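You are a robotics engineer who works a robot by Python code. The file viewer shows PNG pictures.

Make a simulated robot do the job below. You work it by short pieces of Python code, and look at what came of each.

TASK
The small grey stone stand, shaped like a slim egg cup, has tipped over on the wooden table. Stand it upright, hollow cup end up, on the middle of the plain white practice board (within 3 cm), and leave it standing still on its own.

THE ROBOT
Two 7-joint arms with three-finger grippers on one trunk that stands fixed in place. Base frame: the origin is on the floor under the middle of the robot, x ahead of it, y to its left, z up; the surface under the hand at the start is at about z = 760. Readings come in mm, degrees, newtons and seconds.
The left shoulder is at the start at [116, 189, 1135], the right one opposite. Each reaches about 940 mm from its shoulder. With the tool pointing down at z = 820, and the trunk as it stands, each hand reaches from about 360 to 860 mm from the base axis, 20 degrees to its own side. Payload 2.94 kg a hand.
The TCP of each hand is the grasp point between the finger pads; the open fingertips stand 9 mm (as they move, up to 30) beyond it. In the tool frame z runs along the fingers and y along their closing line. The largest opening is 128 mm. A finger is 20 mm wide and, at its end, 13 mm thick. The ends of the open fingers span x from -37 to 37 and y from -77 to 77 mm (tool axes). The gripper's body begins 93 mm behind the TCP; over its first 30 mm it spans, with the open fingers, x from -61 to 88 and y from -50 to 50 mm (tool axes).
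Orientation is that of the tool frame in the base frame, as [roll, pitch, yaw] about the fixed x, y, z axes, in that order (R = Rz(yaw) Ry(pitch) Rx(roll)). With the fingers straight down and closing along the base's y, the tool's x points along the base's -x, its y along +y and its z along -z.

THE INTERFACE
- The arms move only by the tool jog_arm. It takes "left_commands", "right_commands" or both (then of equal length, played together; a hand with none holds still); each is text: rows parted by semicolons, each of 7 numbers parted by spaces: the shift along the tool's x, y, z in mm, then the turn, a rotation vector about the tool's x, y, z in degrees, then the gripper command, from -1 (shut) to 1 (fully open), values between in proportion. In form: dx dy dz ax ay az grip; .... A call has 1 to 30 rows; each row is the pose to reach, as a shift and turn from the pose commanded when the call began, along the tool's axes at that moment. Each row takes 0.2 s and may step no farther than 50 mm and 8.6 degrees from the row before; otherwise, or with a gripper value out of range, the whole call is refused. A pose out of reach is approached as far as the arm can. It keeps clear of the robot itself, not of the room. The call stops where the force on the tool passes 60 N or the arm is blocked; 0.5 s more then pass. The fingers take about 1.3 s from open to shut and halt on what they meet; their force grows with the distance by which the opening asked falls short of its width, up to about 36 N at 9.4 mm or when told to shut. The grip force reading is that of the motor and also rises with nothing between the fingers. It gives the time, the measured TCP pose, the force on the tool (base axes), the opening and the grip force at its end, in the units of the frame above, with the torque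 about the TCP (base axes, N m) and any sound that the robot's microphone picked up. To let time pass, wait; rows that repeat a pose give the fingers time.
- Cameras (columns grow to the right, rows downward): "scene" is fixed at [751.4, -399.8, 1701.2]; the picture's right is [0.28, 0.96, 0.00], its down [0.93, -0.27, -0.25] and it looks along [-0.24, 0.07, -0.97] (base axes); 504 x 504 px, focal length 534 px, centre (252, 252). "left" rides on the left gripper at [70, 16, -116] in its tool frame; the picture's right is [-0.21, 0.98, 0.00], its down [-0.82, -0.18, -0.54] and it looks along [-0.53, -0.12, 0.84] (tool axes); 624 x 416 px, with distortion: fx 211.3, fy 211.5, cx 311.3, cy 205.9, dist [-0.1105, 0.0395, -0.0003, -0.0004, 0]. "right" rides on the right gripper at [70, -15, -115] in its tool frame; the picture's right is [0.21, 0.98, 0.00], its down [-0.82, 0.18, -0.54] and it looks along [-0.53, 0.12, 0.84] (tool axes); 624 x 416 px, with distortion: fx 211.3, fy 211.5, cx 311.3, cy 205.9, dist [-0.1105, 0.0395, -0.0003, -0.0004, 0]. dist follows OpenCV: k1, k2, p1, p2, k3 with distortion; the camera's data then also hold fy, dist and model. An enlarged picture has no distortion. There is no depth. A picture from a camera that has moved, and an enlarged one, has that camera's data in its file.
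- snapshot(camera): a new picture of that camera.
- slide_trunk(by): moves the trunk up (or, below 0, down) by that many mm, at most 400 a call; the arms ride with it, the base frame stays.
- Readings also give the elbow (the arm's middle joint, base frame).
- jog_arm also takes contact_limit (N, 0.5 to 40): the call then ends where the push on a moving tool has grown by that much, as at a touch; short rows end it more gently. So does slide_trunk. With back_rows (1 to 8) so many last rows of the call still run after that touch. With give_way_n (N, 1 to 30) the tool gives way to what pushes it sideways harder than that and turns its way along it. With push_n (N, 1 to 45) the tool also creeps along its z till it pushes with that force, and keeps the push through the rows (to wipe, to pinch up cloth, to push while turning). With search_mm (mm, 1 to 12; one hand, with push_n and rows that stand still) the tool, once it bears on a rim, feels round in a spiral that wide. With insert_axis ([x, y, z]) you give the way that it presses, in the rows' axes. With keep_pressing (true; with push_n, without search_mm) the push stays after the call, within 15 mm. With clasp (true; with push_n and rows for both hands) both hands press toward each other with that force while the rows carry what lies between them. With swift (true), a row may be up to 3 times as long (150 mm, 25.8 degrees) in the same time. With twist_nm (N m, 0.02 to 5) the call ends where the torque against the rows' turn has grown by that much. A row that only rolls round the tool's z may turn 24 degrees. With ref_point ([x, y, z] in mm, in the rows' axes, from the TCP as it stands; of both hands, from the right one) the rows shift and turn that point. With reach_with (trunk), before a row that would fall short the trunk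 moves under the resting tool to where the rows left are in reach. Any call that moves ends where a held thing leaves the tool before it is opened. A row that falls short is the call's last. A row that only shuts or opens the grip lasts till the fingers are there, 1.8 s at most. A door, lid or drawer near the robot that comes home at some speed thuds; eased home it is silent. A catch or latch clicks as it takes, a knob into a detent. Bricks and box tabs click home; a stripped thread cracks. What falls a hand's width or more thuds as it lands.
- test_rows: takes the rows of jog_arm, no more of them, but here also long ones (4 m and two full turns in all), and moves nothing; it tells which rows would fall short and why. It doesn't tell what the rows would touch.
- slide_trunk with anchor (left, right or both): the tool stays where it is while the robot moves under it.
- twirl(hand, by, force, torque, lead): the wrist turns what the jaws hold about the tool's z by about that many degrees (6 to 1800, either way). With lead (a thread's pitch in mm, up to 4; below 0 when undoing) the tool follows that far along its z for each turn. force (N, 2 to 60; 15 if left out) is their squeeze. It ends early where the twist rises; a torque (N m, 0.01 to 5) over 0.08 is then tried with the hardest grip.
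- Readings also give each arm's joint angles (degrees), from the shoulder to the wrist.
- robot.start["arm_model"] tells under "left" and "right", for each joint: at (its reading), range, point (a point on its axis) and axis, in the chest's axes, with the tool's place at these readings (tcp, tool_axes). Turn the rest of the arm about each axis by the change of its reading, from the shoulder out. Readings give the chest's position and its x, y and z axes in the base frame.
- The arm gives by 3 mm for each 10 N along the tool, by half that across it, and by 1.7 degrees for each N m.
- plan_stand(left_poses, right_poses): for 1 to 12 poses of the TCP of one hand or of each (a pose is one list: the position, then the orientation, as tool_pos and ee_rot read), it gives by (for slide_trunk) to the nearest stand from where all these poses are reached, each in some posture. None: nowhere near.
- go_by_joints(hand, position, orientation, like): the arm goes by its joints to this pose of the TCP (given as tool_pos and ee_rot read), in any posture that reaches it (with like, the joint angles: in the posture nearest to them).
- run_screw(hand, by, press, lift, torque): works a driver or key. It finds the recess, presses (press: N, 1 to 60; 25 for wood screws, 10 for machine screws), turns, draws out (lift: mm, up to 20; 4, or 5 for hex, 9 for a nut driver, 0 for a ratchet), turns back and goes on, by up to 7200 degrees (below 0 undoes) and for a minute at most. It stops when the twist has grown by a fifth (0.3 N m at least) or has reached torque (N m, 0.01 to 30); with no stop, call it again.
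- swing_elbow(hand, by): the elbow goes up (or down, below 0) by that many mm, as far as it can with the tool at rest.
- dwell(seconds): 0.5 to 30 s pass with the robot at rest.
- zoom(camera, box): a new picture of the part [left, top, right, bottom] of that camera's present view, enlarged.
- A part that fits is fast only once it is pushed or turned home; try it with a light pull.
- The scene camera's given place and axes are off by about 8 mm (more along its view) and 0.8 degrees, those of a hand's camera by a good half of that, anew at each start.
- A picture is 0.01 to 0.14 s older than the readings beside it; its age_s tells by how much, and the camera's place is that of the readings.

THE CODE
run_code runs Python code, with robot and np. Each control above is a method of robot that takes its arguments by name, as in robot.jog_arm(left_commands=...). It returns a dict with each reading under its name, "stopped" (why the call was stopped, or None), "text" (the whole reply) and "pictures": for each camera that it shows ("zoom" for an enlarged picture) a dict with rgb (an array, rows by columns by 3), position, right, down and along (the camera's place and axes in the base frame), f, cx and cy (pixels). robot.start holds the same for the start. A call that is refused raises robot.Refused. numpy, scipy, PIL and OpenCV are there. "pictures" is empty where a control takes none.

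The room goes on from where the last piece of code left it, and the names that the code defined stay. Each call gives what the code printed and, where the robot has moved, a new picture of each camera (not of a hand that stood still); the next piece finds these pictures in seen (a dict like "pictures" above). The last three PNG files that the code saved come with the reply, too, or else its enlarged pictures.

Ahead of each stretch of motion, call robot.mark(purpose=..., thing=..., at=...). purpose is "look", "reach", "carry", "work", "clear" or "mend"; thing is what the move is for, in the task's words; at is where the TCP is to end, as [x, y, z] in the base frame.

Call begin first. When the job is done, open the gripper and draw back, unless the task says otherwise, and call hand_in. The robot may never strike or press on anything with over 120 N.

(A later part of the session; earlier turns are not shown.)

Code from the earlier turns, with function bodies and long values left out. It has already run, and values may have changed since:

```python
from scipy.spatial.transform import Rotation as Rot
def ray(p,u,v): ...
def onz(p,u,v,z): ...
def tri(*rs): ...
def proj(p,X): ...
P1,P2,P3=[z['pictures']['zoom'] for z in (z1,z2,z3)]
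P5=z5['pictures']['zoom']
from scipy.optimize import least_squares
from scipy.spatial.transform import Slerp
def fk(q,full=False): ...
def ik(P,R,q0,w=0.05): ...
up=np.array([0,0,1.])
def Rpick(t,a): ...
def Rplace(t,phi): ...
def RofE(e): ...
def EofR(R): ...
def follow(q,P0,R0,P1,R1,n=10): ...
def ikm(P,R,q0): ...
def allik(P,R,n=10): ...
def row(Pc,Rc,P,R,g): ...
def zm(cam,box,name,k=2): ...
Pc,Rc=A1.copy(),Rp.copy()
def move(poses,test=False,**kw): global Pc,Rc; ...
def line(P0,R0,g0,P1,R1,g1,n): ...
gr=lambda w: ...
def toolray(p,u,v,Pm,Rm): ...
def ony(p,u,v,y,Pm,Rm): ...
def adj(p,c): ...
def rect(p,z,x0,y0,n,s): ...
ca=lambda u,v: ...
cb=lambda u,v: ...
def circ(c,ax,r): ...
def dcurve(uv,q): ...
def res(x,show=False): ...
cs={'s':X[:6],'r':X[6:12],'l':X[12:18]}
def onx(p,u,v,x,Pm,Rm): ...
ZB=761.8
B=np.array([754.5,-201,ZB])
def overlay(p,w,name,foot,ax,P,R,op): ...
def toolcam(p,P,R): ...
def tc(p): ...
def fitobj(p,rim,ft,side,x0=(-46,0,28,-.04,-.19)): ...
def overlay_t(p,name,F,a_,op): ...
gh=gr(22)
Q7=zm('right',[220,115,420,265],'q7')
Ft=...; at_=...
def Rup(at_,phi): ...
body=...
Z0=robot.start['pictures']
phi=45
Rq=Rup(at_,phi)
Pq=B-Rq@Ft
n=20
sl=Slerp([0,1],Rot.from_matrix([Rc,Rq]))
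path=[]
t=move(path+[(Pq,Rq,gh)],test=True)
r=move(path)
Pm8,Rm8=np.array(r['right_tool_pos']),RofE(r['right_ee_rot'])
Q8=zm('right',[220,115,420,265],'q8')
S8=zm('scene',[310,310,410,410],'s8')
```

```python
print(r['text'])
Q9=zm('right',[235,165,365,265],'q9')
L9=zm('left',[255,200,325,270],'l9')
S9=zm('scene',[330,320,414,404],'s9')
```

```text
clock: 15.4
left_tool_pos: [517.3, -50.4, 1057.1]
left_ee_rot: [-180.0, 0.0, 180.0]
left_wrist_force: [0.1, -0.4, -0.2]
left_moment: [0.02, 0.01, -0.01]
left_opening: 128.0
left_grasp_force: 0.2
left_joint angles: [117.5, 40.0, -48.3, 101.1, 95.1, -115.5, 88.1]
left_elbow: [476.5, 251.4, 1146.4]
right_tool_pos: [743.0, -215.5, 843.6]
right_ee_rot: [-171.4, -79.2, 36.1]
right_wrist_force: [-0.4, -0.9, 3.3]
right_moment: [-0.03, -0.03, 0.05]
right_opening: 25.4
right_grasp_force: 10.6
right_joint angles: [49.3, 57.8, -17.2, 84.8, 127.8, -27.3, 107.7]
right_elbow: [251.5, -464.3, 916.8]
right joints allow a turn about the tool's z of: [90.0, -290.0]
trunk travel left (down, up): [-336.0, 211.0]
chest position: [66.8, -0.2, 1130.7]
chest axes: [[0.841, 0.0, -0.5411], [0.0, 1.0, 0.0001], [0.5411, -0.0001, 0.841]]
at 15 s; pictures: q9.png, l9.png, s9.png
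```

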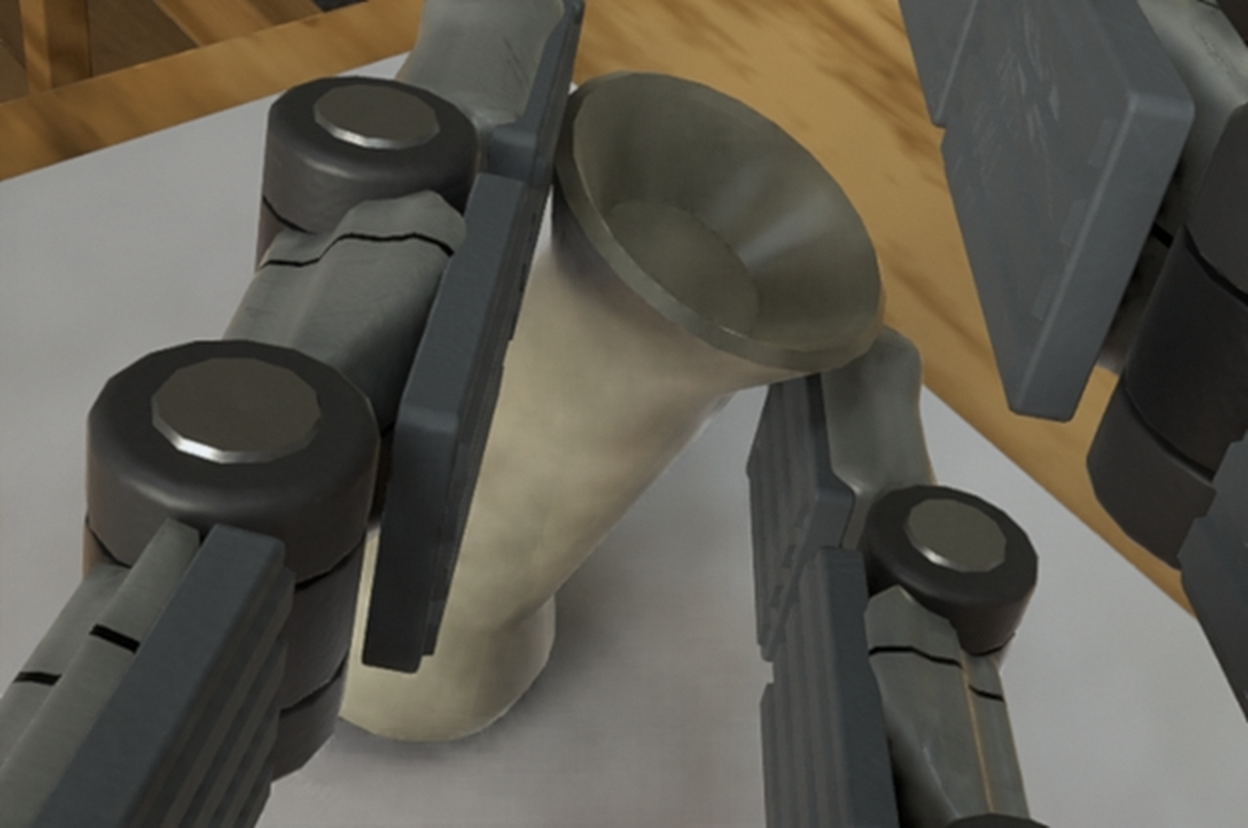

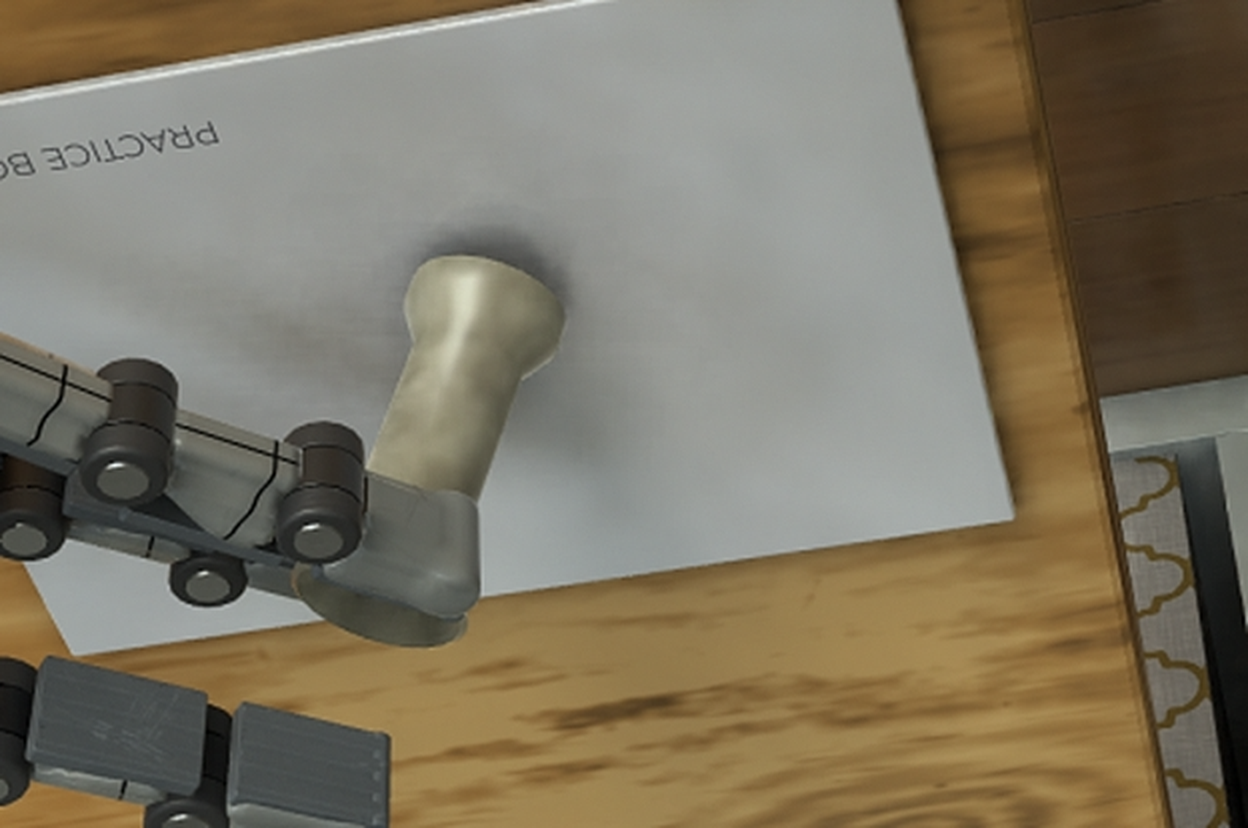

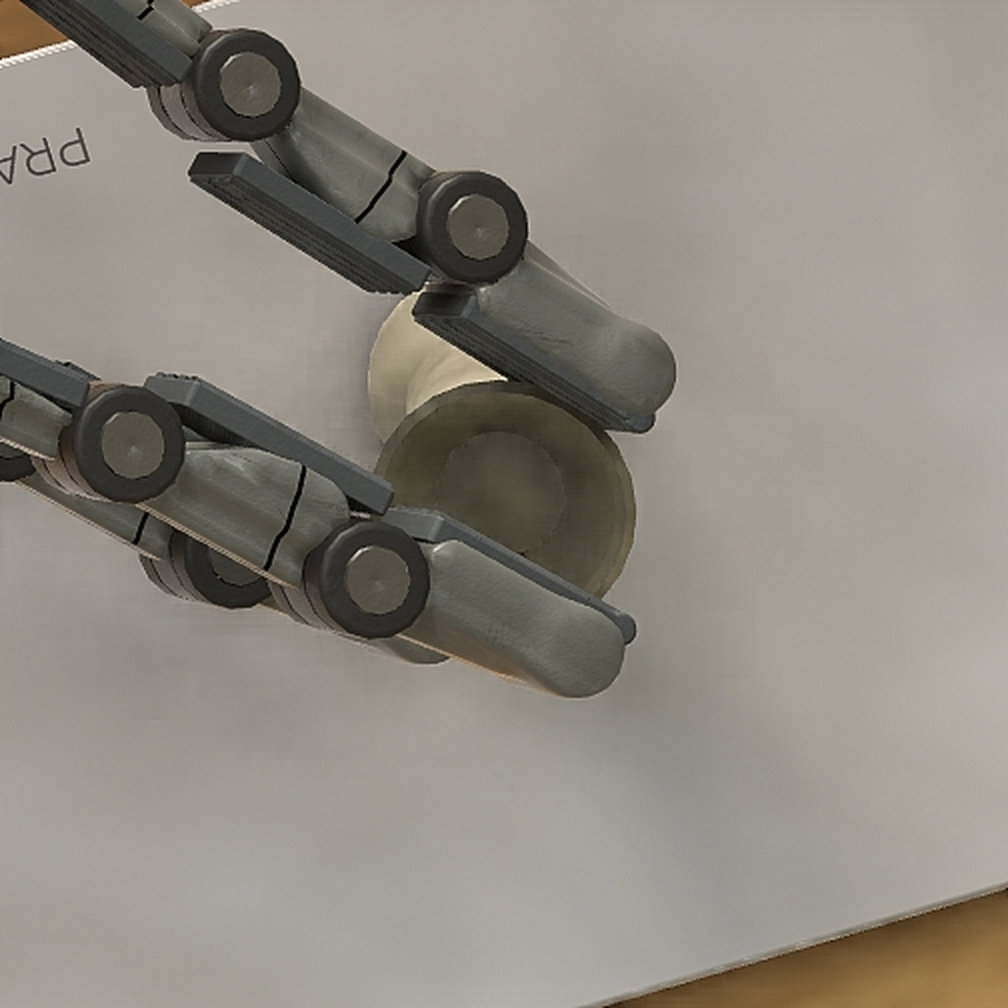

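```python
def worldcam(p,P,R):
    q=tc(p);q['position']=P+R@q['position']
    for k in('right','down','along'): q[k]=R@q[k]
    return q
def fitw(views,x0):
    def un(x):
        a_=np.array([x[3],x[4],1]);return x[:3],a_/np.linalg.norm(a_)
    def f(x):
        F0,a_=un(x);o=[]
        for j,(q,rim,ft,side) in enumerate(views):
            F=F0+(x[2+3*j:5+3*j] if j else 0)
            k=((F-q['position'])@q['along'])/q['f']/.3
            uv=proj(q,circ(F+69.9*a_,a_,17.4));o+=[k*dcurve(uv,np.array(u)) for u in rim]
            uv=proj(q,circ(F,a_,16.45));o+=[k*dcurve(uv,np.array(u)) for u in ft]
            for u in side:
                oo,d=ray(q,*u);n=np.cross(d,a_);n/=np.linalg.norm(n);o.append((abs((F-oo)@n)-11.4)/.3)
        return np.r_[o,x[5:]/2]
    s=least_squares(f,np.r_[x0,np.zeros(3*len(views)-3)],x_scale=[1,1,1,.02,.02]+[1]*(3*len(views)-3));print('rms',np.sqrt(np.mean(s.fun**2)),s.x[5:]);return un(s.x)
v=[(worldcam(Q9,Pm8,Rm8),[(556,150),(570,98),(625,71),(700,85),(780,128),(850,200),(884,290),(865,352),(800,372),(720,347),(640,290),(580,222)],[(360,728),(420,742),(480,730)],[(690,445),(630,515),(565,585),(535,290)]),
 (adj(S9,cs['s']),[(378,465),(410,413),(460,385),(620,455),(636,515),(620,575)],[(368,370),(385,320),(375,420)],[]),
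 (adj(L9,cs['l']),[(293,578),(320,617),(370,640),(425,647),(462,633)],[(425,264),(465,255),(520,270),(555,295)],[(405,365),(375,448),(515,395),(485,483)])]
Fw,aw=fitw(v,[745,-195,766,.25,-.15])
low=circ(Fw,aw,16.45);low=low[low[:,2].argmin()]
print(Fw,aw,np.degrees(np.arccos(aw[2])),'low',low,'top',Fw+69.9*aw)
Ft2,at2=Rm8.T@(Fw-Pm8),Rm8.T@aw;print(Ft2,at2,Ft2+69.9*at2);print(Rm8)
overlay_t(Q9,'q9',Ft2,at2,25.4);overlay(S9,'s','s9',Fw,aw,Pm8,Rm8,25.4);overlay(L9,'l','l9',Fw,aw,Pm8,Rm8,25.4)
```

```text
rms 0.9867529263024925 [-1.09  0.6  -0.05 -1.45  1.57 -0.01]
[ 742.75 -186.11  769.44] [ 0.25 -0.25  0.94] 20.746661372157053 low [ 753.45 -197.16  763.62] top [ 760.   -203.88  834.81]
[-69.64 -19.04  33.94] [ 0.93  0.33 -0.18] [-4.78  3.88 21.52]
[[ 0.15  0.7   0.7 ]
 [ 0.11 -0.71  0.69]
 [ 0.98 -0.03 -0.19]]
at 15 s; pictures: q9.png, s9.png, l9.png
```

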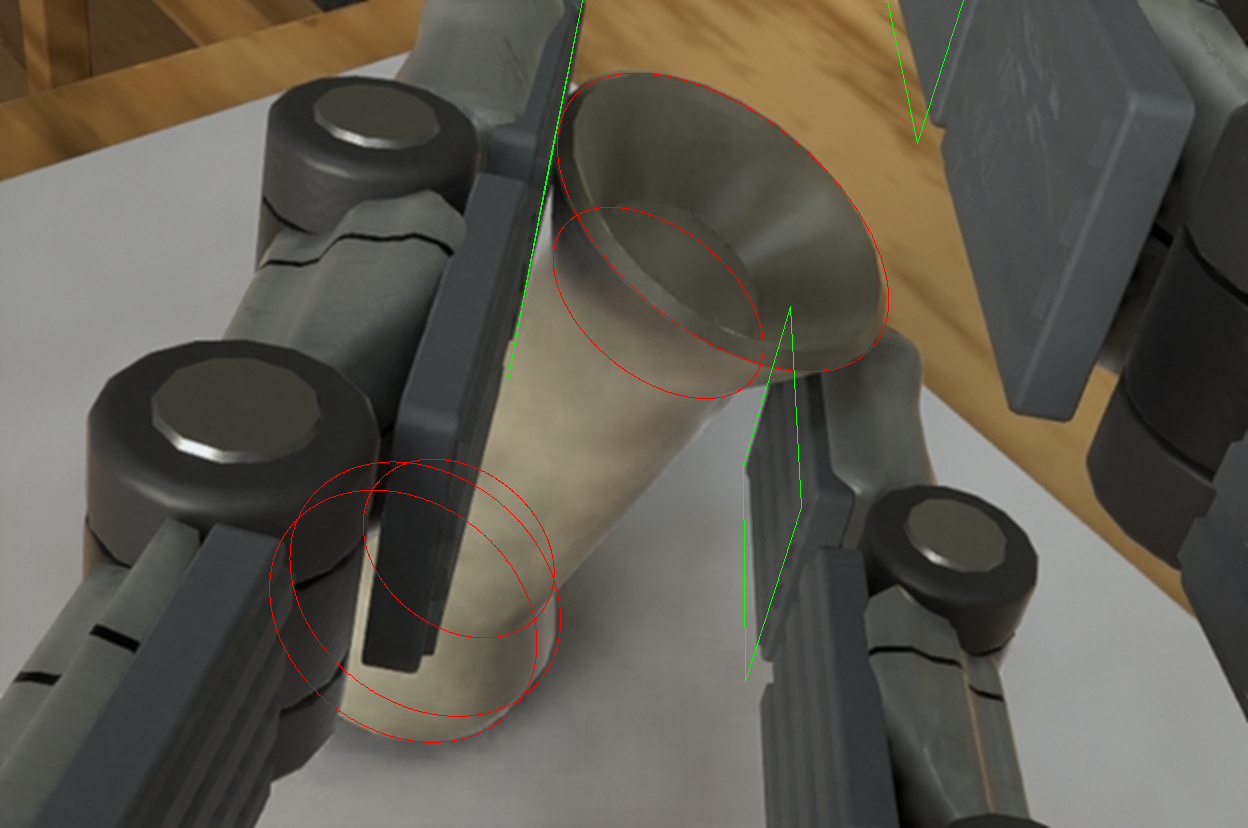

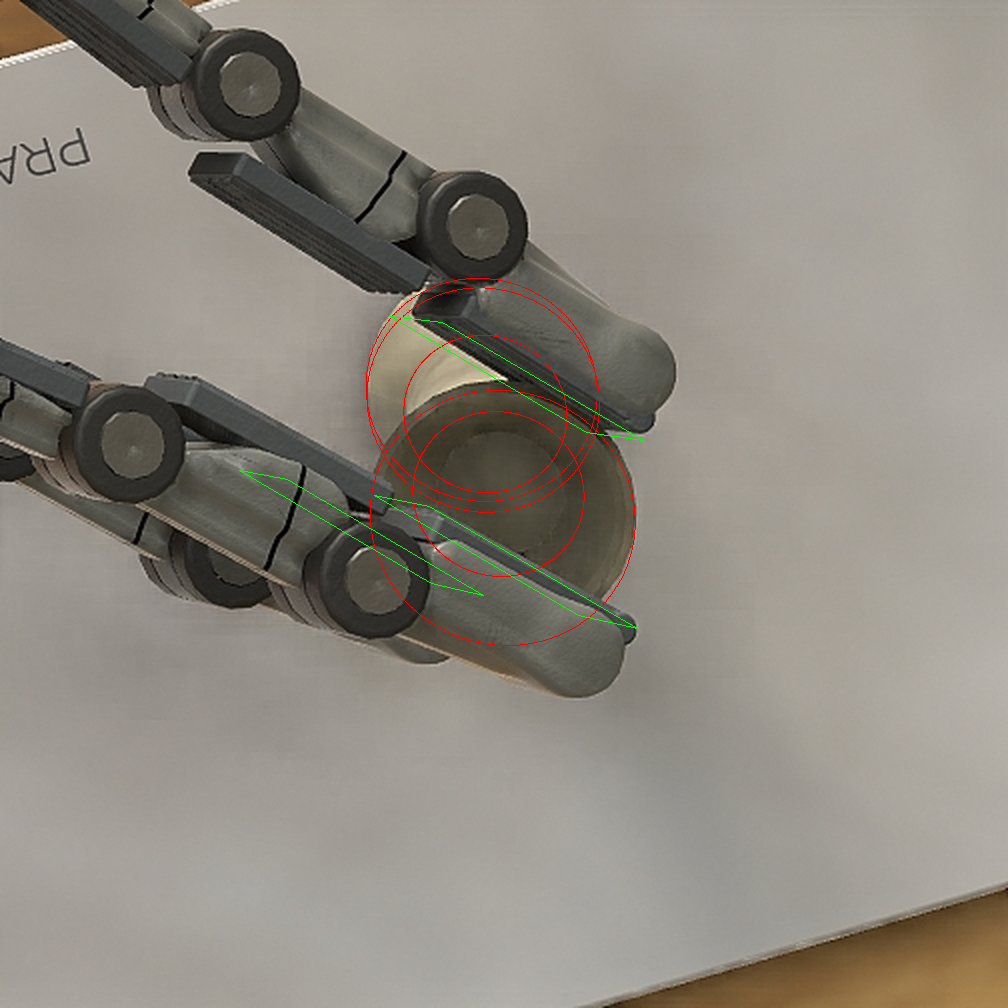

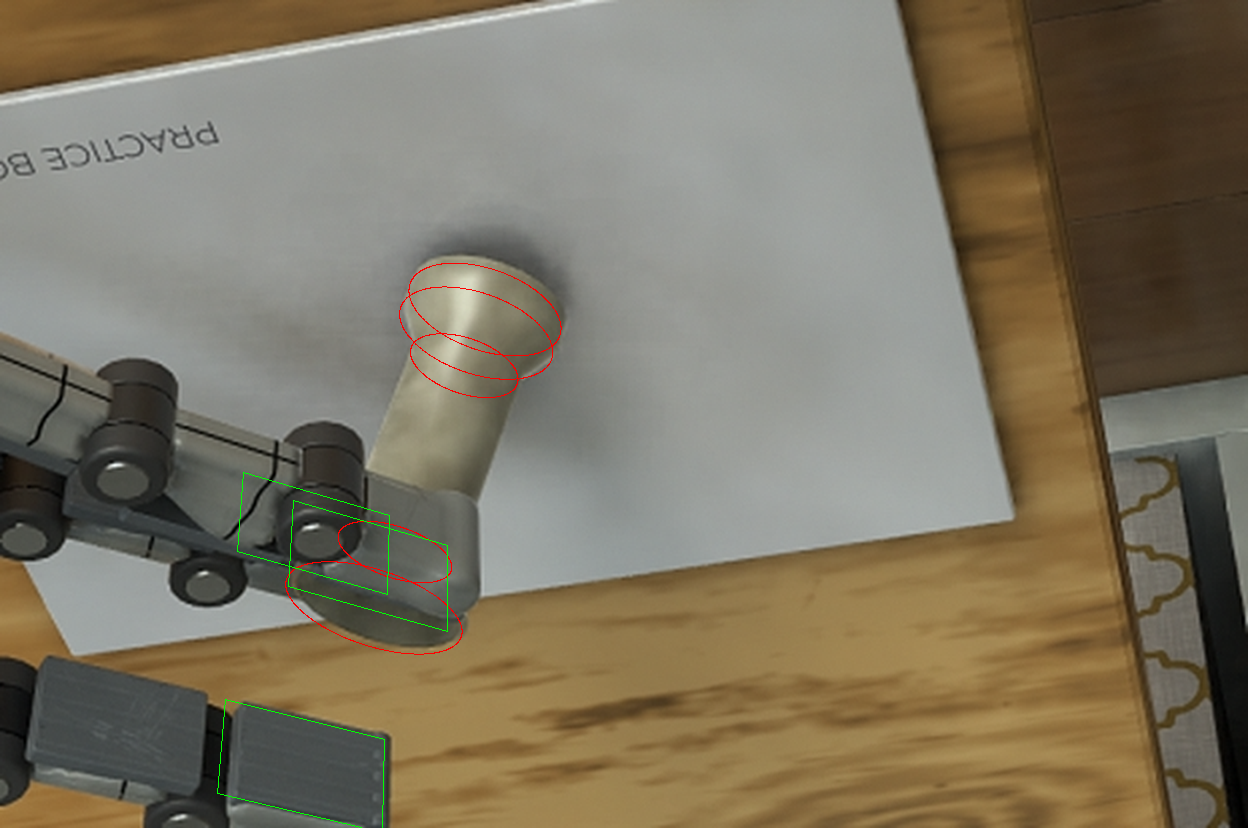

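```python
k_=np.cross(aw,up);ang=np.arcsin(np.linalg.norm(k_));k_/=np.linalg.norm(k_)
piv=low+(Pc-Pm8)
path=[]
for i in range(1,13):
    D=Rot.from_rotvec(k_*ang*i/12).as_matrix()
    path.append((piv+D@(Pc-piv),D@Rc,gh))
P,R,_=path[-1];print(P,(P+body@R.T)[:,2].min()-ZB)
t=move(path,test=True);print(t);assert 'every row' in t
robot.mark(purpose='mend',thing='small grey stone stand',at=P.tolist())
r=move(path,contact_limit=8)
Pm9,Rm9=np.array(r['right_tool_pos']),RofE(r['right_ee_rot'])
print(Rm9@at2,Pm9+Rm9@Ft2)
Q10=zm('right',[235,165,365,265],'q10');L10=zm('left',[255,200,325,270],'l10');S10=zm('scene',[335,305,419,389],'s10')
overlay_t(Q10,'q10',Ft2,at2,r['right_opening'])
```

```text
[ 721.97 -194.94  838.34] 33.51054707308003
every row is in reach
stopped None
clock: 18.1
right_tool_pos: [722.5, -194.8, 839.1]
right_ee_rot: [117.8, -68.1, 104.8]
right_wrist_force: [0.9, -0.2, 3.4]
right_moment: [-0.04, -0.1, -0.01]
right_opening: 25.4
right_grasp_force: 11.4
right_joint angles: [45.4, 58.2, -18.7, 93.4, 118.8, -16.9, 96.1]
right_elbow: [230.3, -468.3, 914.6]
right joints allow a turn about the tool's z of: [110.0, -280.0]
trunk travel left (down, up): [-336.0, 211.0]
chest position: [66.3, -0.0, 1131.1]
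chest axes: [[0.8414, -0.0001, -0.5404], [0.0, 1.0, -0.0001], [0.5404, 0.0001, 0.8414]]
[-0. -0.  1.] [ 741.83 -185.21  762.31]
at 18 s; pictures: scene, right, l10.png, s10.png, q10.png
```

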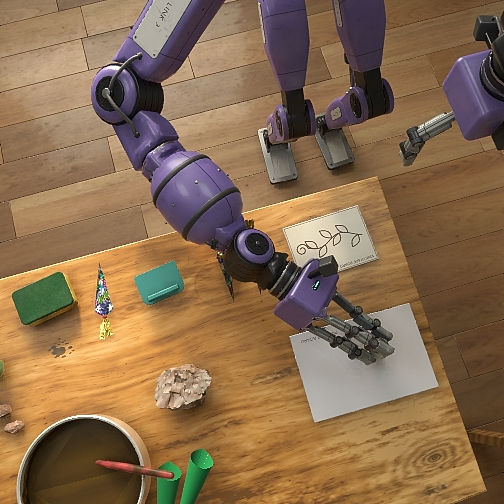

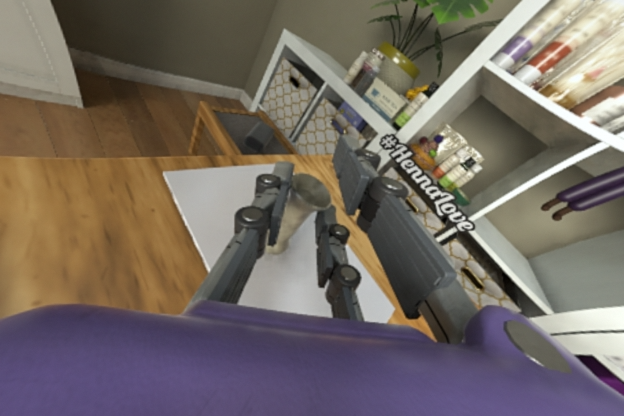

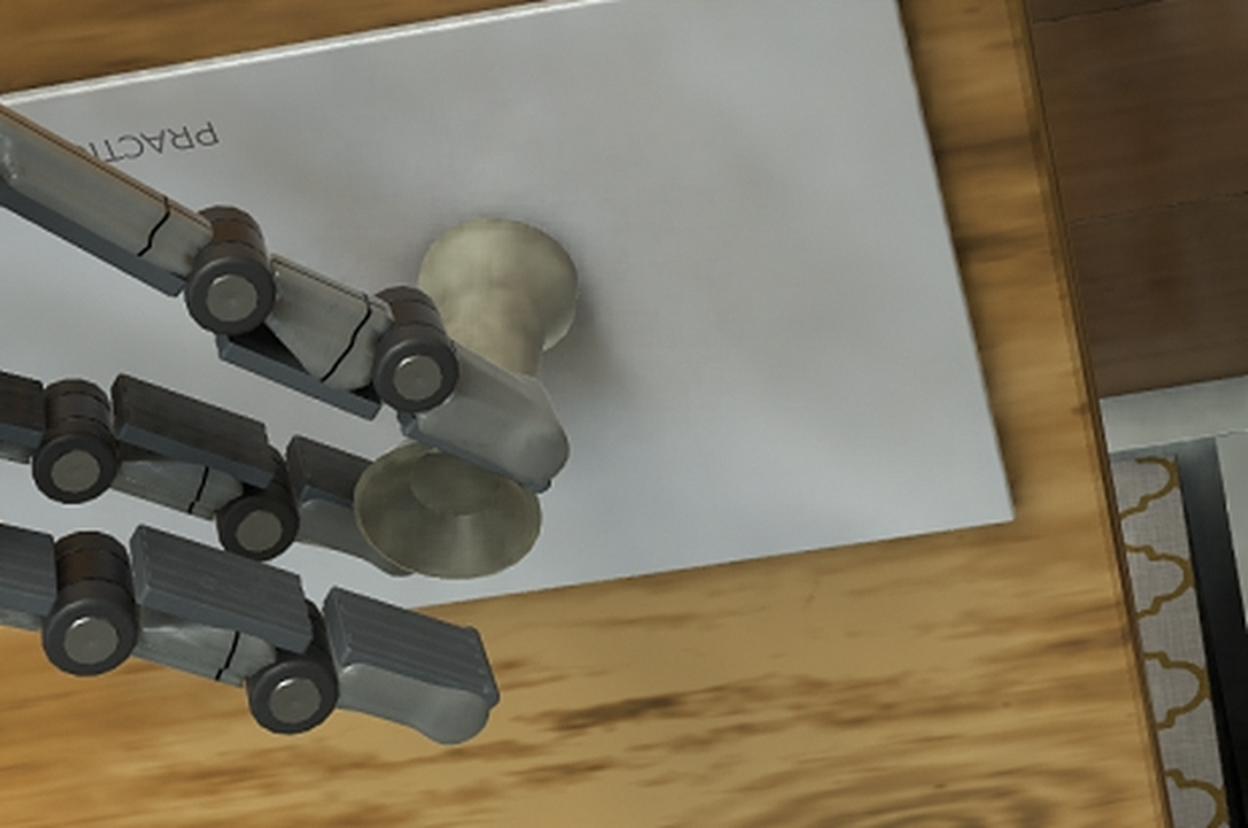

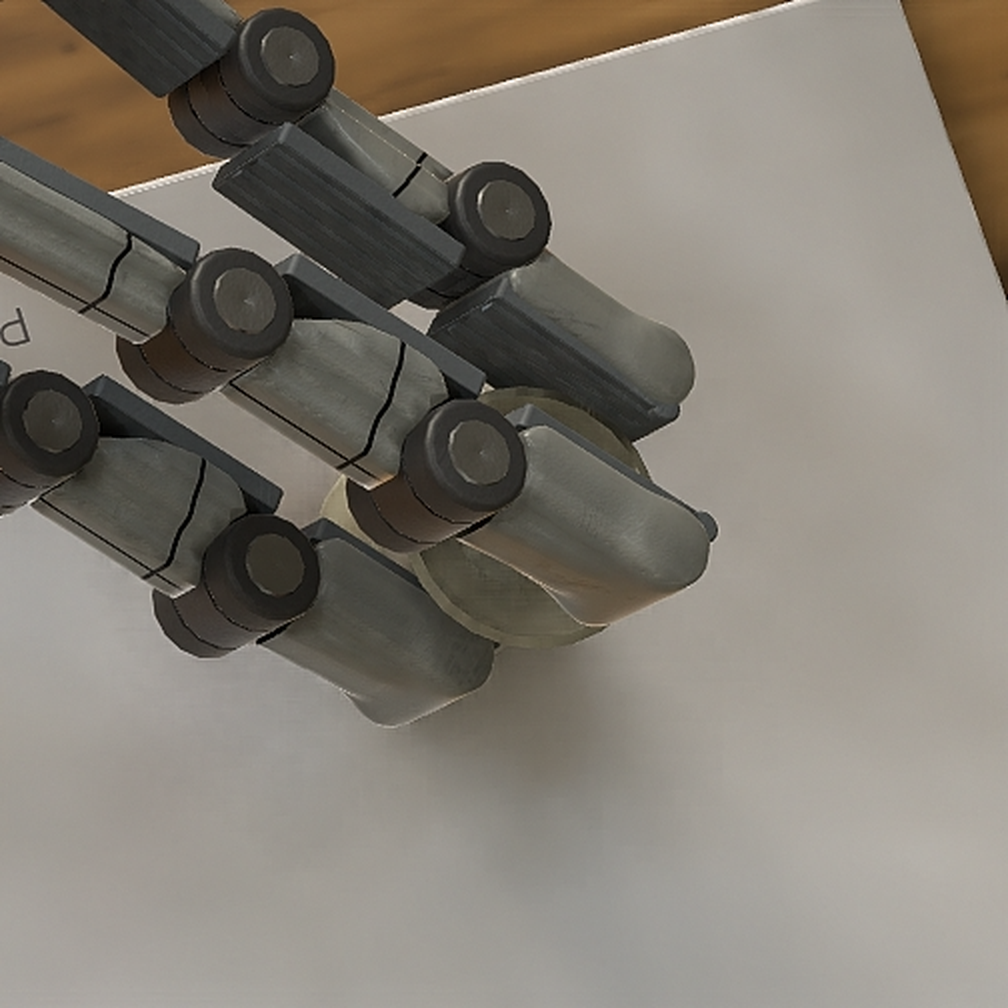

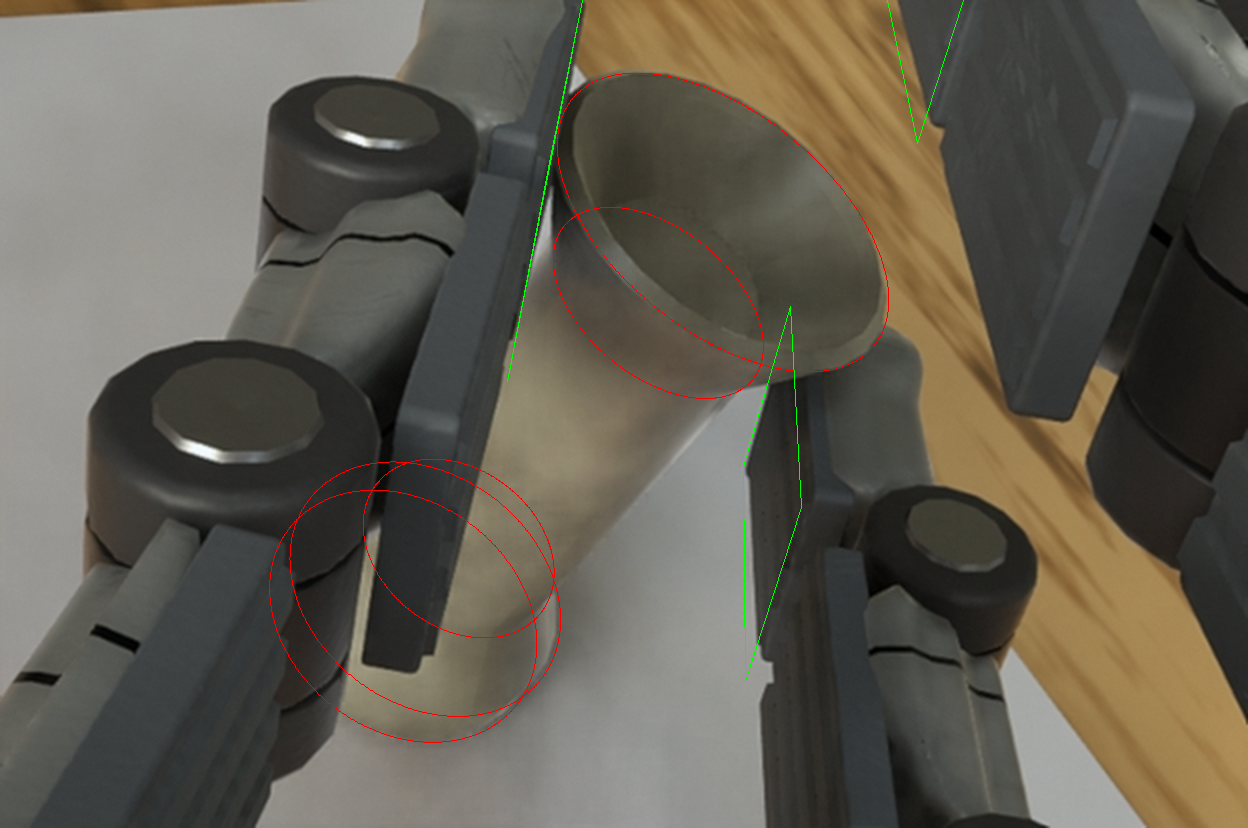

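```python
robot.mark(purpose='clear',thing='small grey stone stand',at=Pc.tolist())
r=move([(Pc,Rc,gr(w)) for w in (26,31,42,80)])
Q11=zm('right',[215,145,385,275],'q11');L11=zm('left',[255,200,325,270],'l11');S11=zm('scene',[335,305,419,389],'s11')
overlay_t(Q11,'q11',Ft2,at2,r['right_opening'])
```

```text
stopped None
clock: 20.5
right_tool_pos: [722.3, -194.7, 839.0]
right_ee_rot: [117.8, -68.0, 104.9]
right_wrist_force: [0.1, 0.1, 0.1]
right_mean force: [-0.01, -0.01, 0.03]
right_moment: [0.0, 0.03, -0.03]
right_opening: 80.0
right_grasp_force: 0.0
right_joint angles: [45.4, 58.3, -18.7, 93.5, 118.8, -16.9, 96.1]
right_elbow: [230.3, -468.3, 914.6]
right joints allow a turn about the tool's z of: [110.0, -280.0]
trunk travel left (down, up): [-337.0, 211.0]
chest position: [66.7, -0.1, 1131.0]
chest axes: [[0.8412, 0.0, -0.5407], [0.0, 1.0, 0.0], [0.5407, 0.0, 0.8412]]
at 21 s; pictures: scene, right, l11.png, s11.png, q11.png
```

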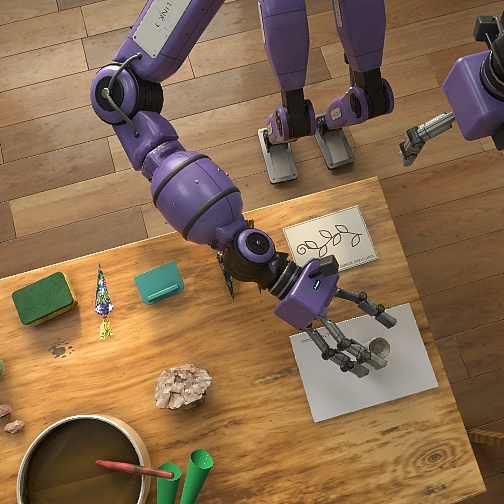

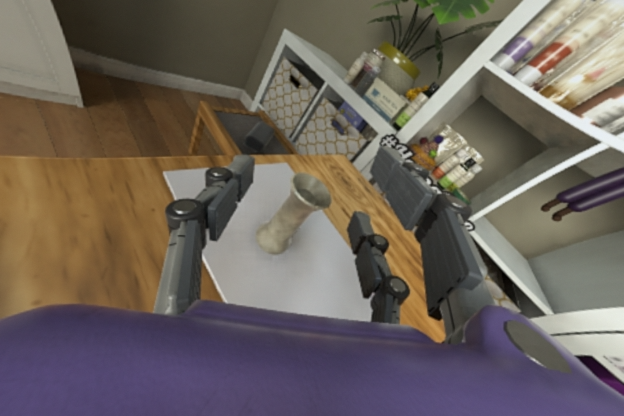

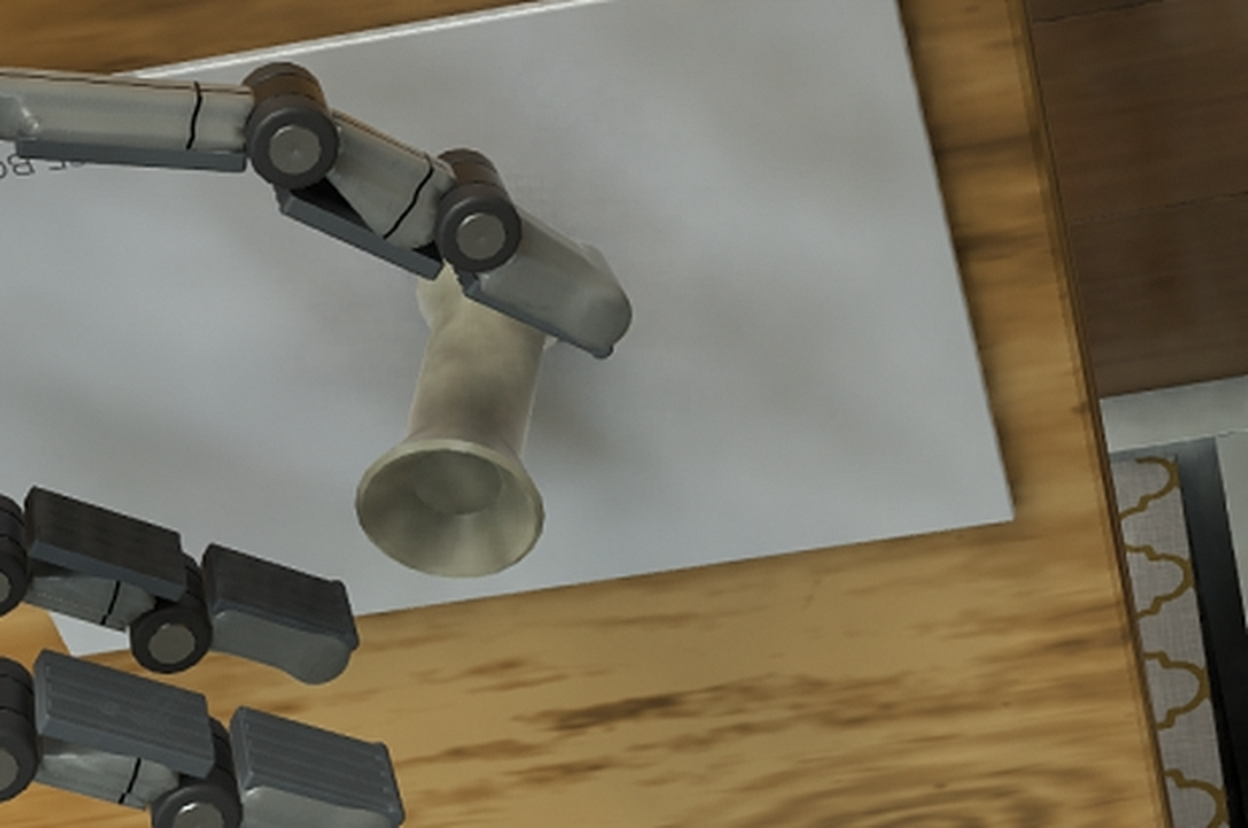

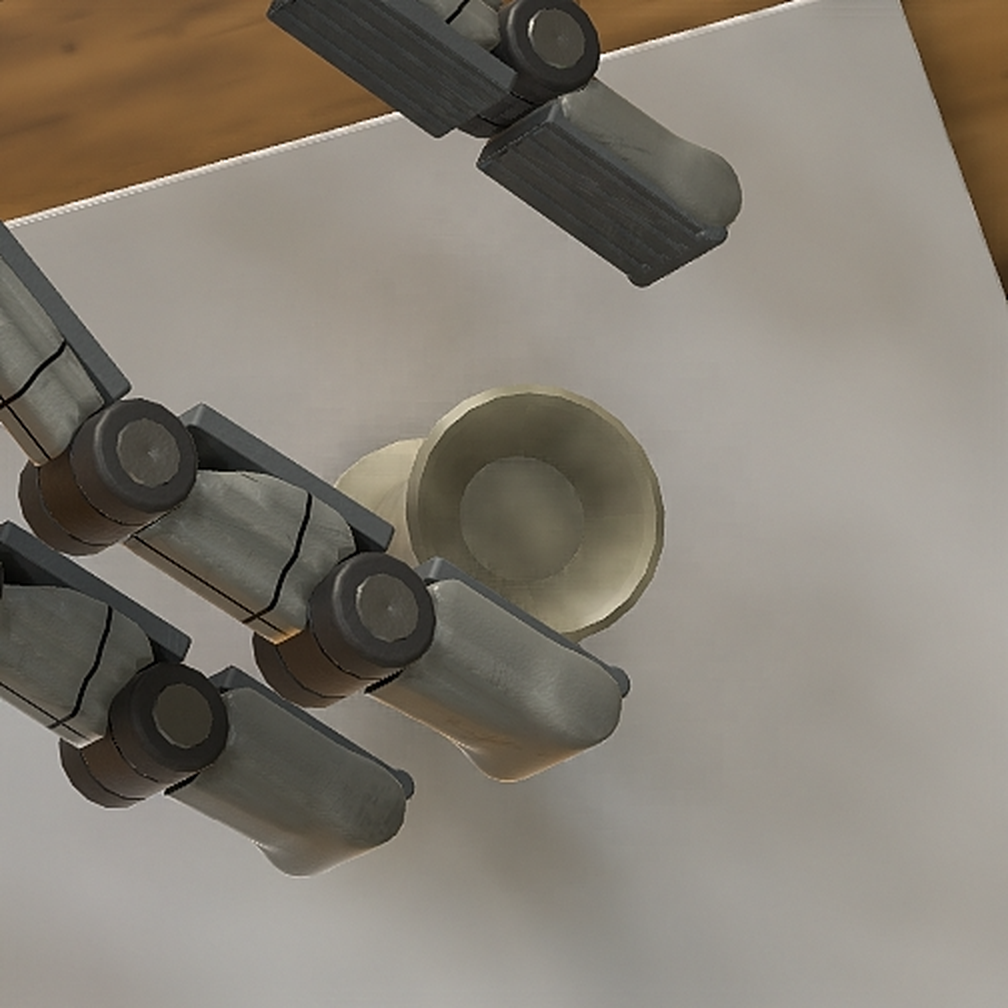

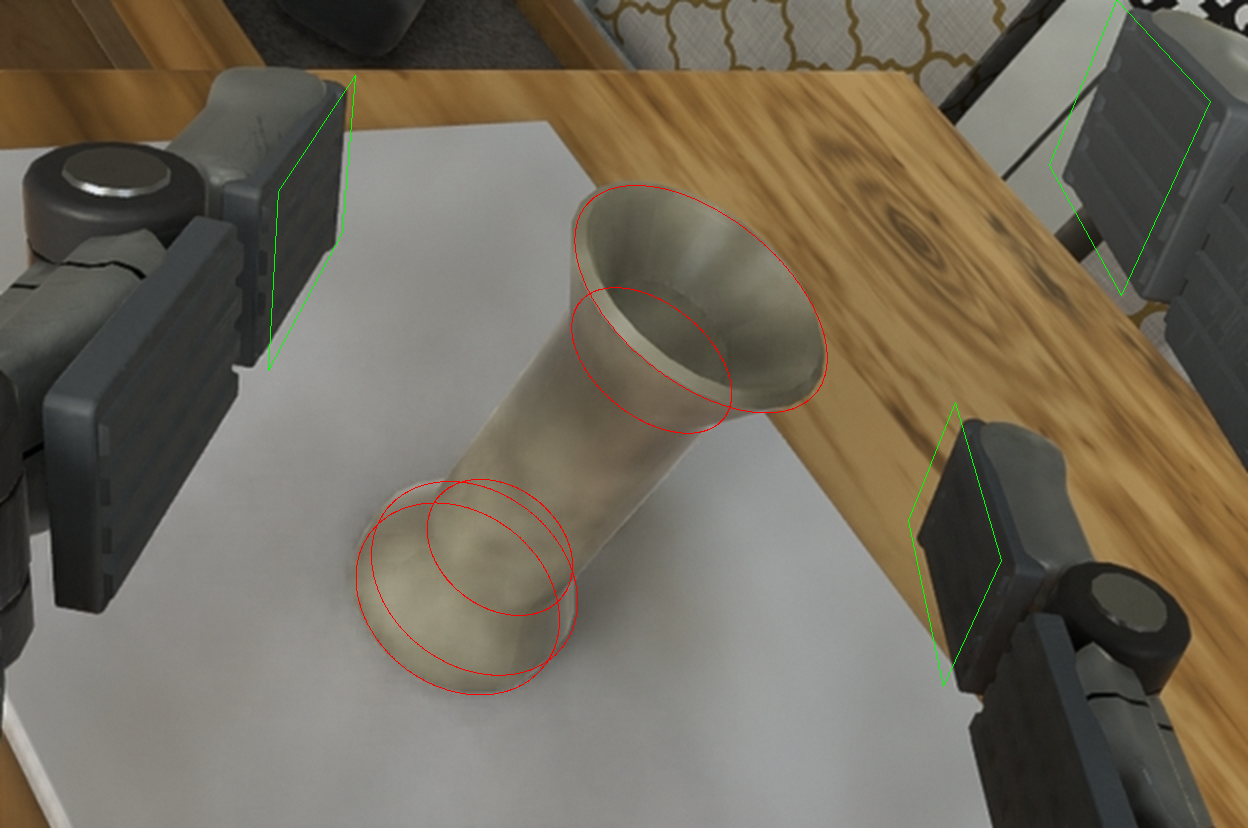

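```python
top=onz(adj(S11,cs['s']),535,515,ZB+70)
Cc=np.mean([onz(adj(P3,cs['s']),*uv,ZB) for uv in [(136,221),(410,145),(478,336),(194,418)]],0)
off=np.linalg.norm((top-Cc)[:2]);print(top,Cc,off)
assert off<25
z_=Rc[:,2]
path=[(Pc-b*z_+h*up,Rc,gr(w)) for b,h,w in((10,2,88),(30,8,100),(52,22,112),(72,45,124),(86,75,128),(94,100,128),(96,110,128))]
t=move(path,test=True);print(t);assert 'every row' in t
robot.mark(purpose='clear',thing='small grey stone stand',at=path[-1][0].tolist())
r=move(path)
S12=zm('scene',[230,240,450,460],'s12');L12=zm('left',[110,100,340,270],'l12')
```

```text
[ 740.54 -182.94  831.8 ] [ 753.73 -200.95  761.8 ] 22.320433952640343
every row is in reach
stopped None
clock: 22.4
right_tool_pos: [649.9, -256.3, 965.8]
right_ee_rot: [119.5, -68.1, 103.2]
right_wrist_force: [0.6, 0.1, 0.2]
right_moment: [0.02, -0.06, 0.01]
right_opening: 128.0
right_grasp_force: 0.0
right_joint angles: [27.9, 78.4, -0.7, 111.0, 126.3, -15.6, 107.5]
right_elbow: [166.6, -543.7, 1024.1]
right joints allow a turn about the tool's z of: [90.0, -290.0]
trunk travel left (down, up): [-337.0, 211.0]
chest position: [66.7, -0.1, 1131.0]
chest axes: [[0.8412, 0.0, -0.5407], [0.0, 1.0, 0.0], [0.5407, 0.0, 0.8412]]
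at 22 s; pictures: scene, right, s12.png, l12.png
```

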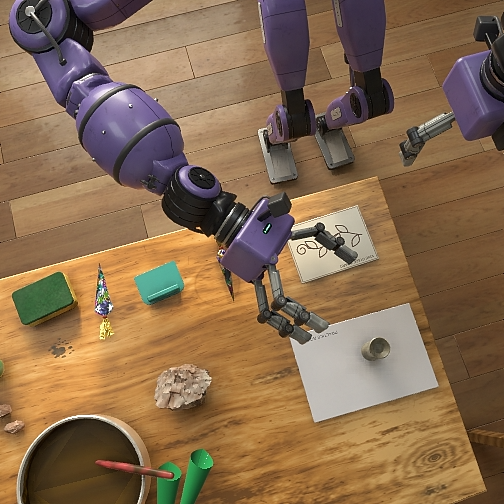

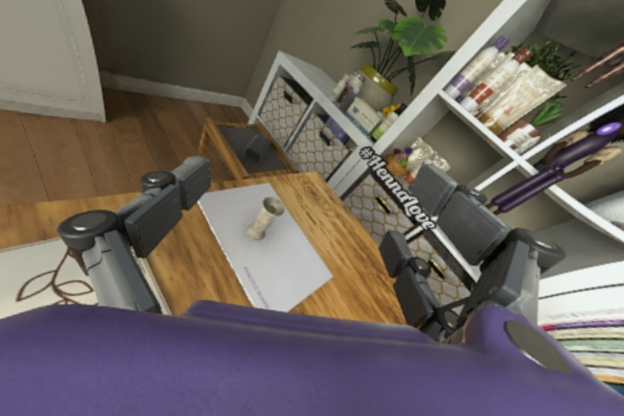

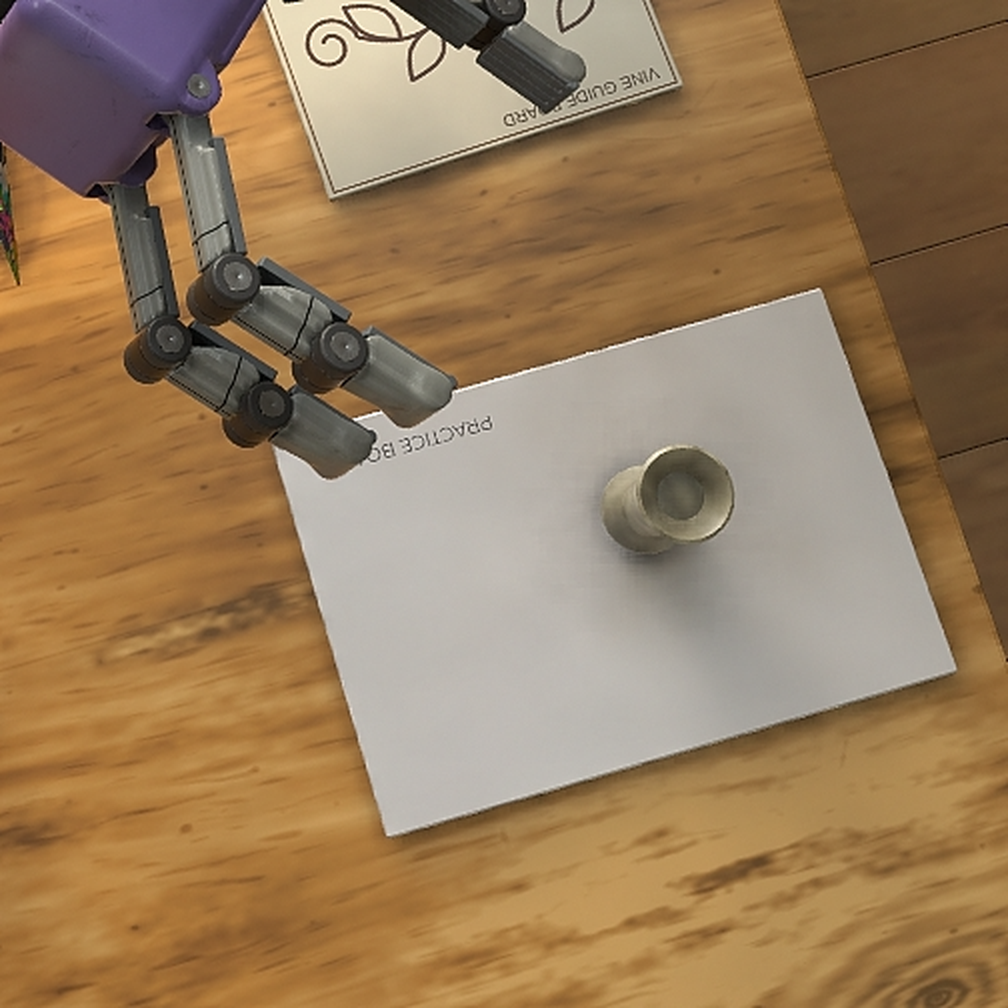

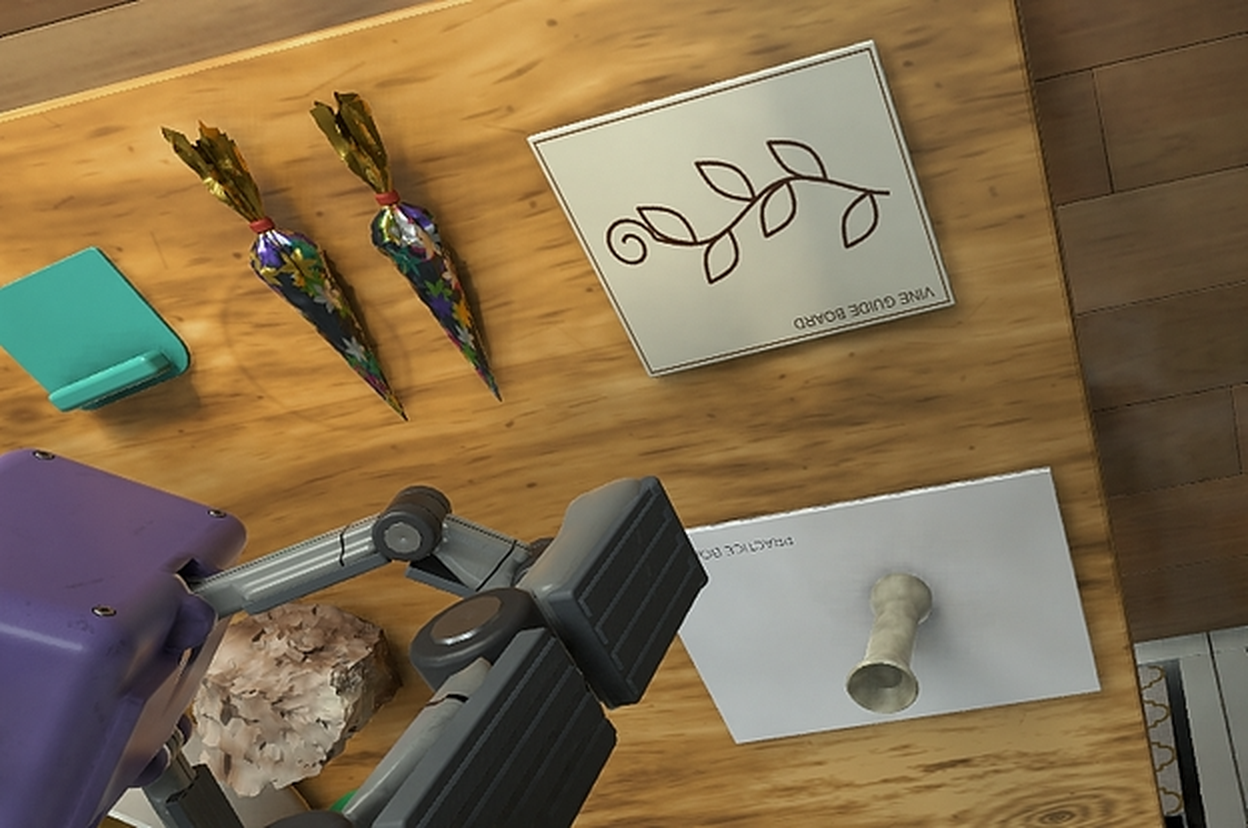

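Request:
hand_in()

```text
Handed in.
```

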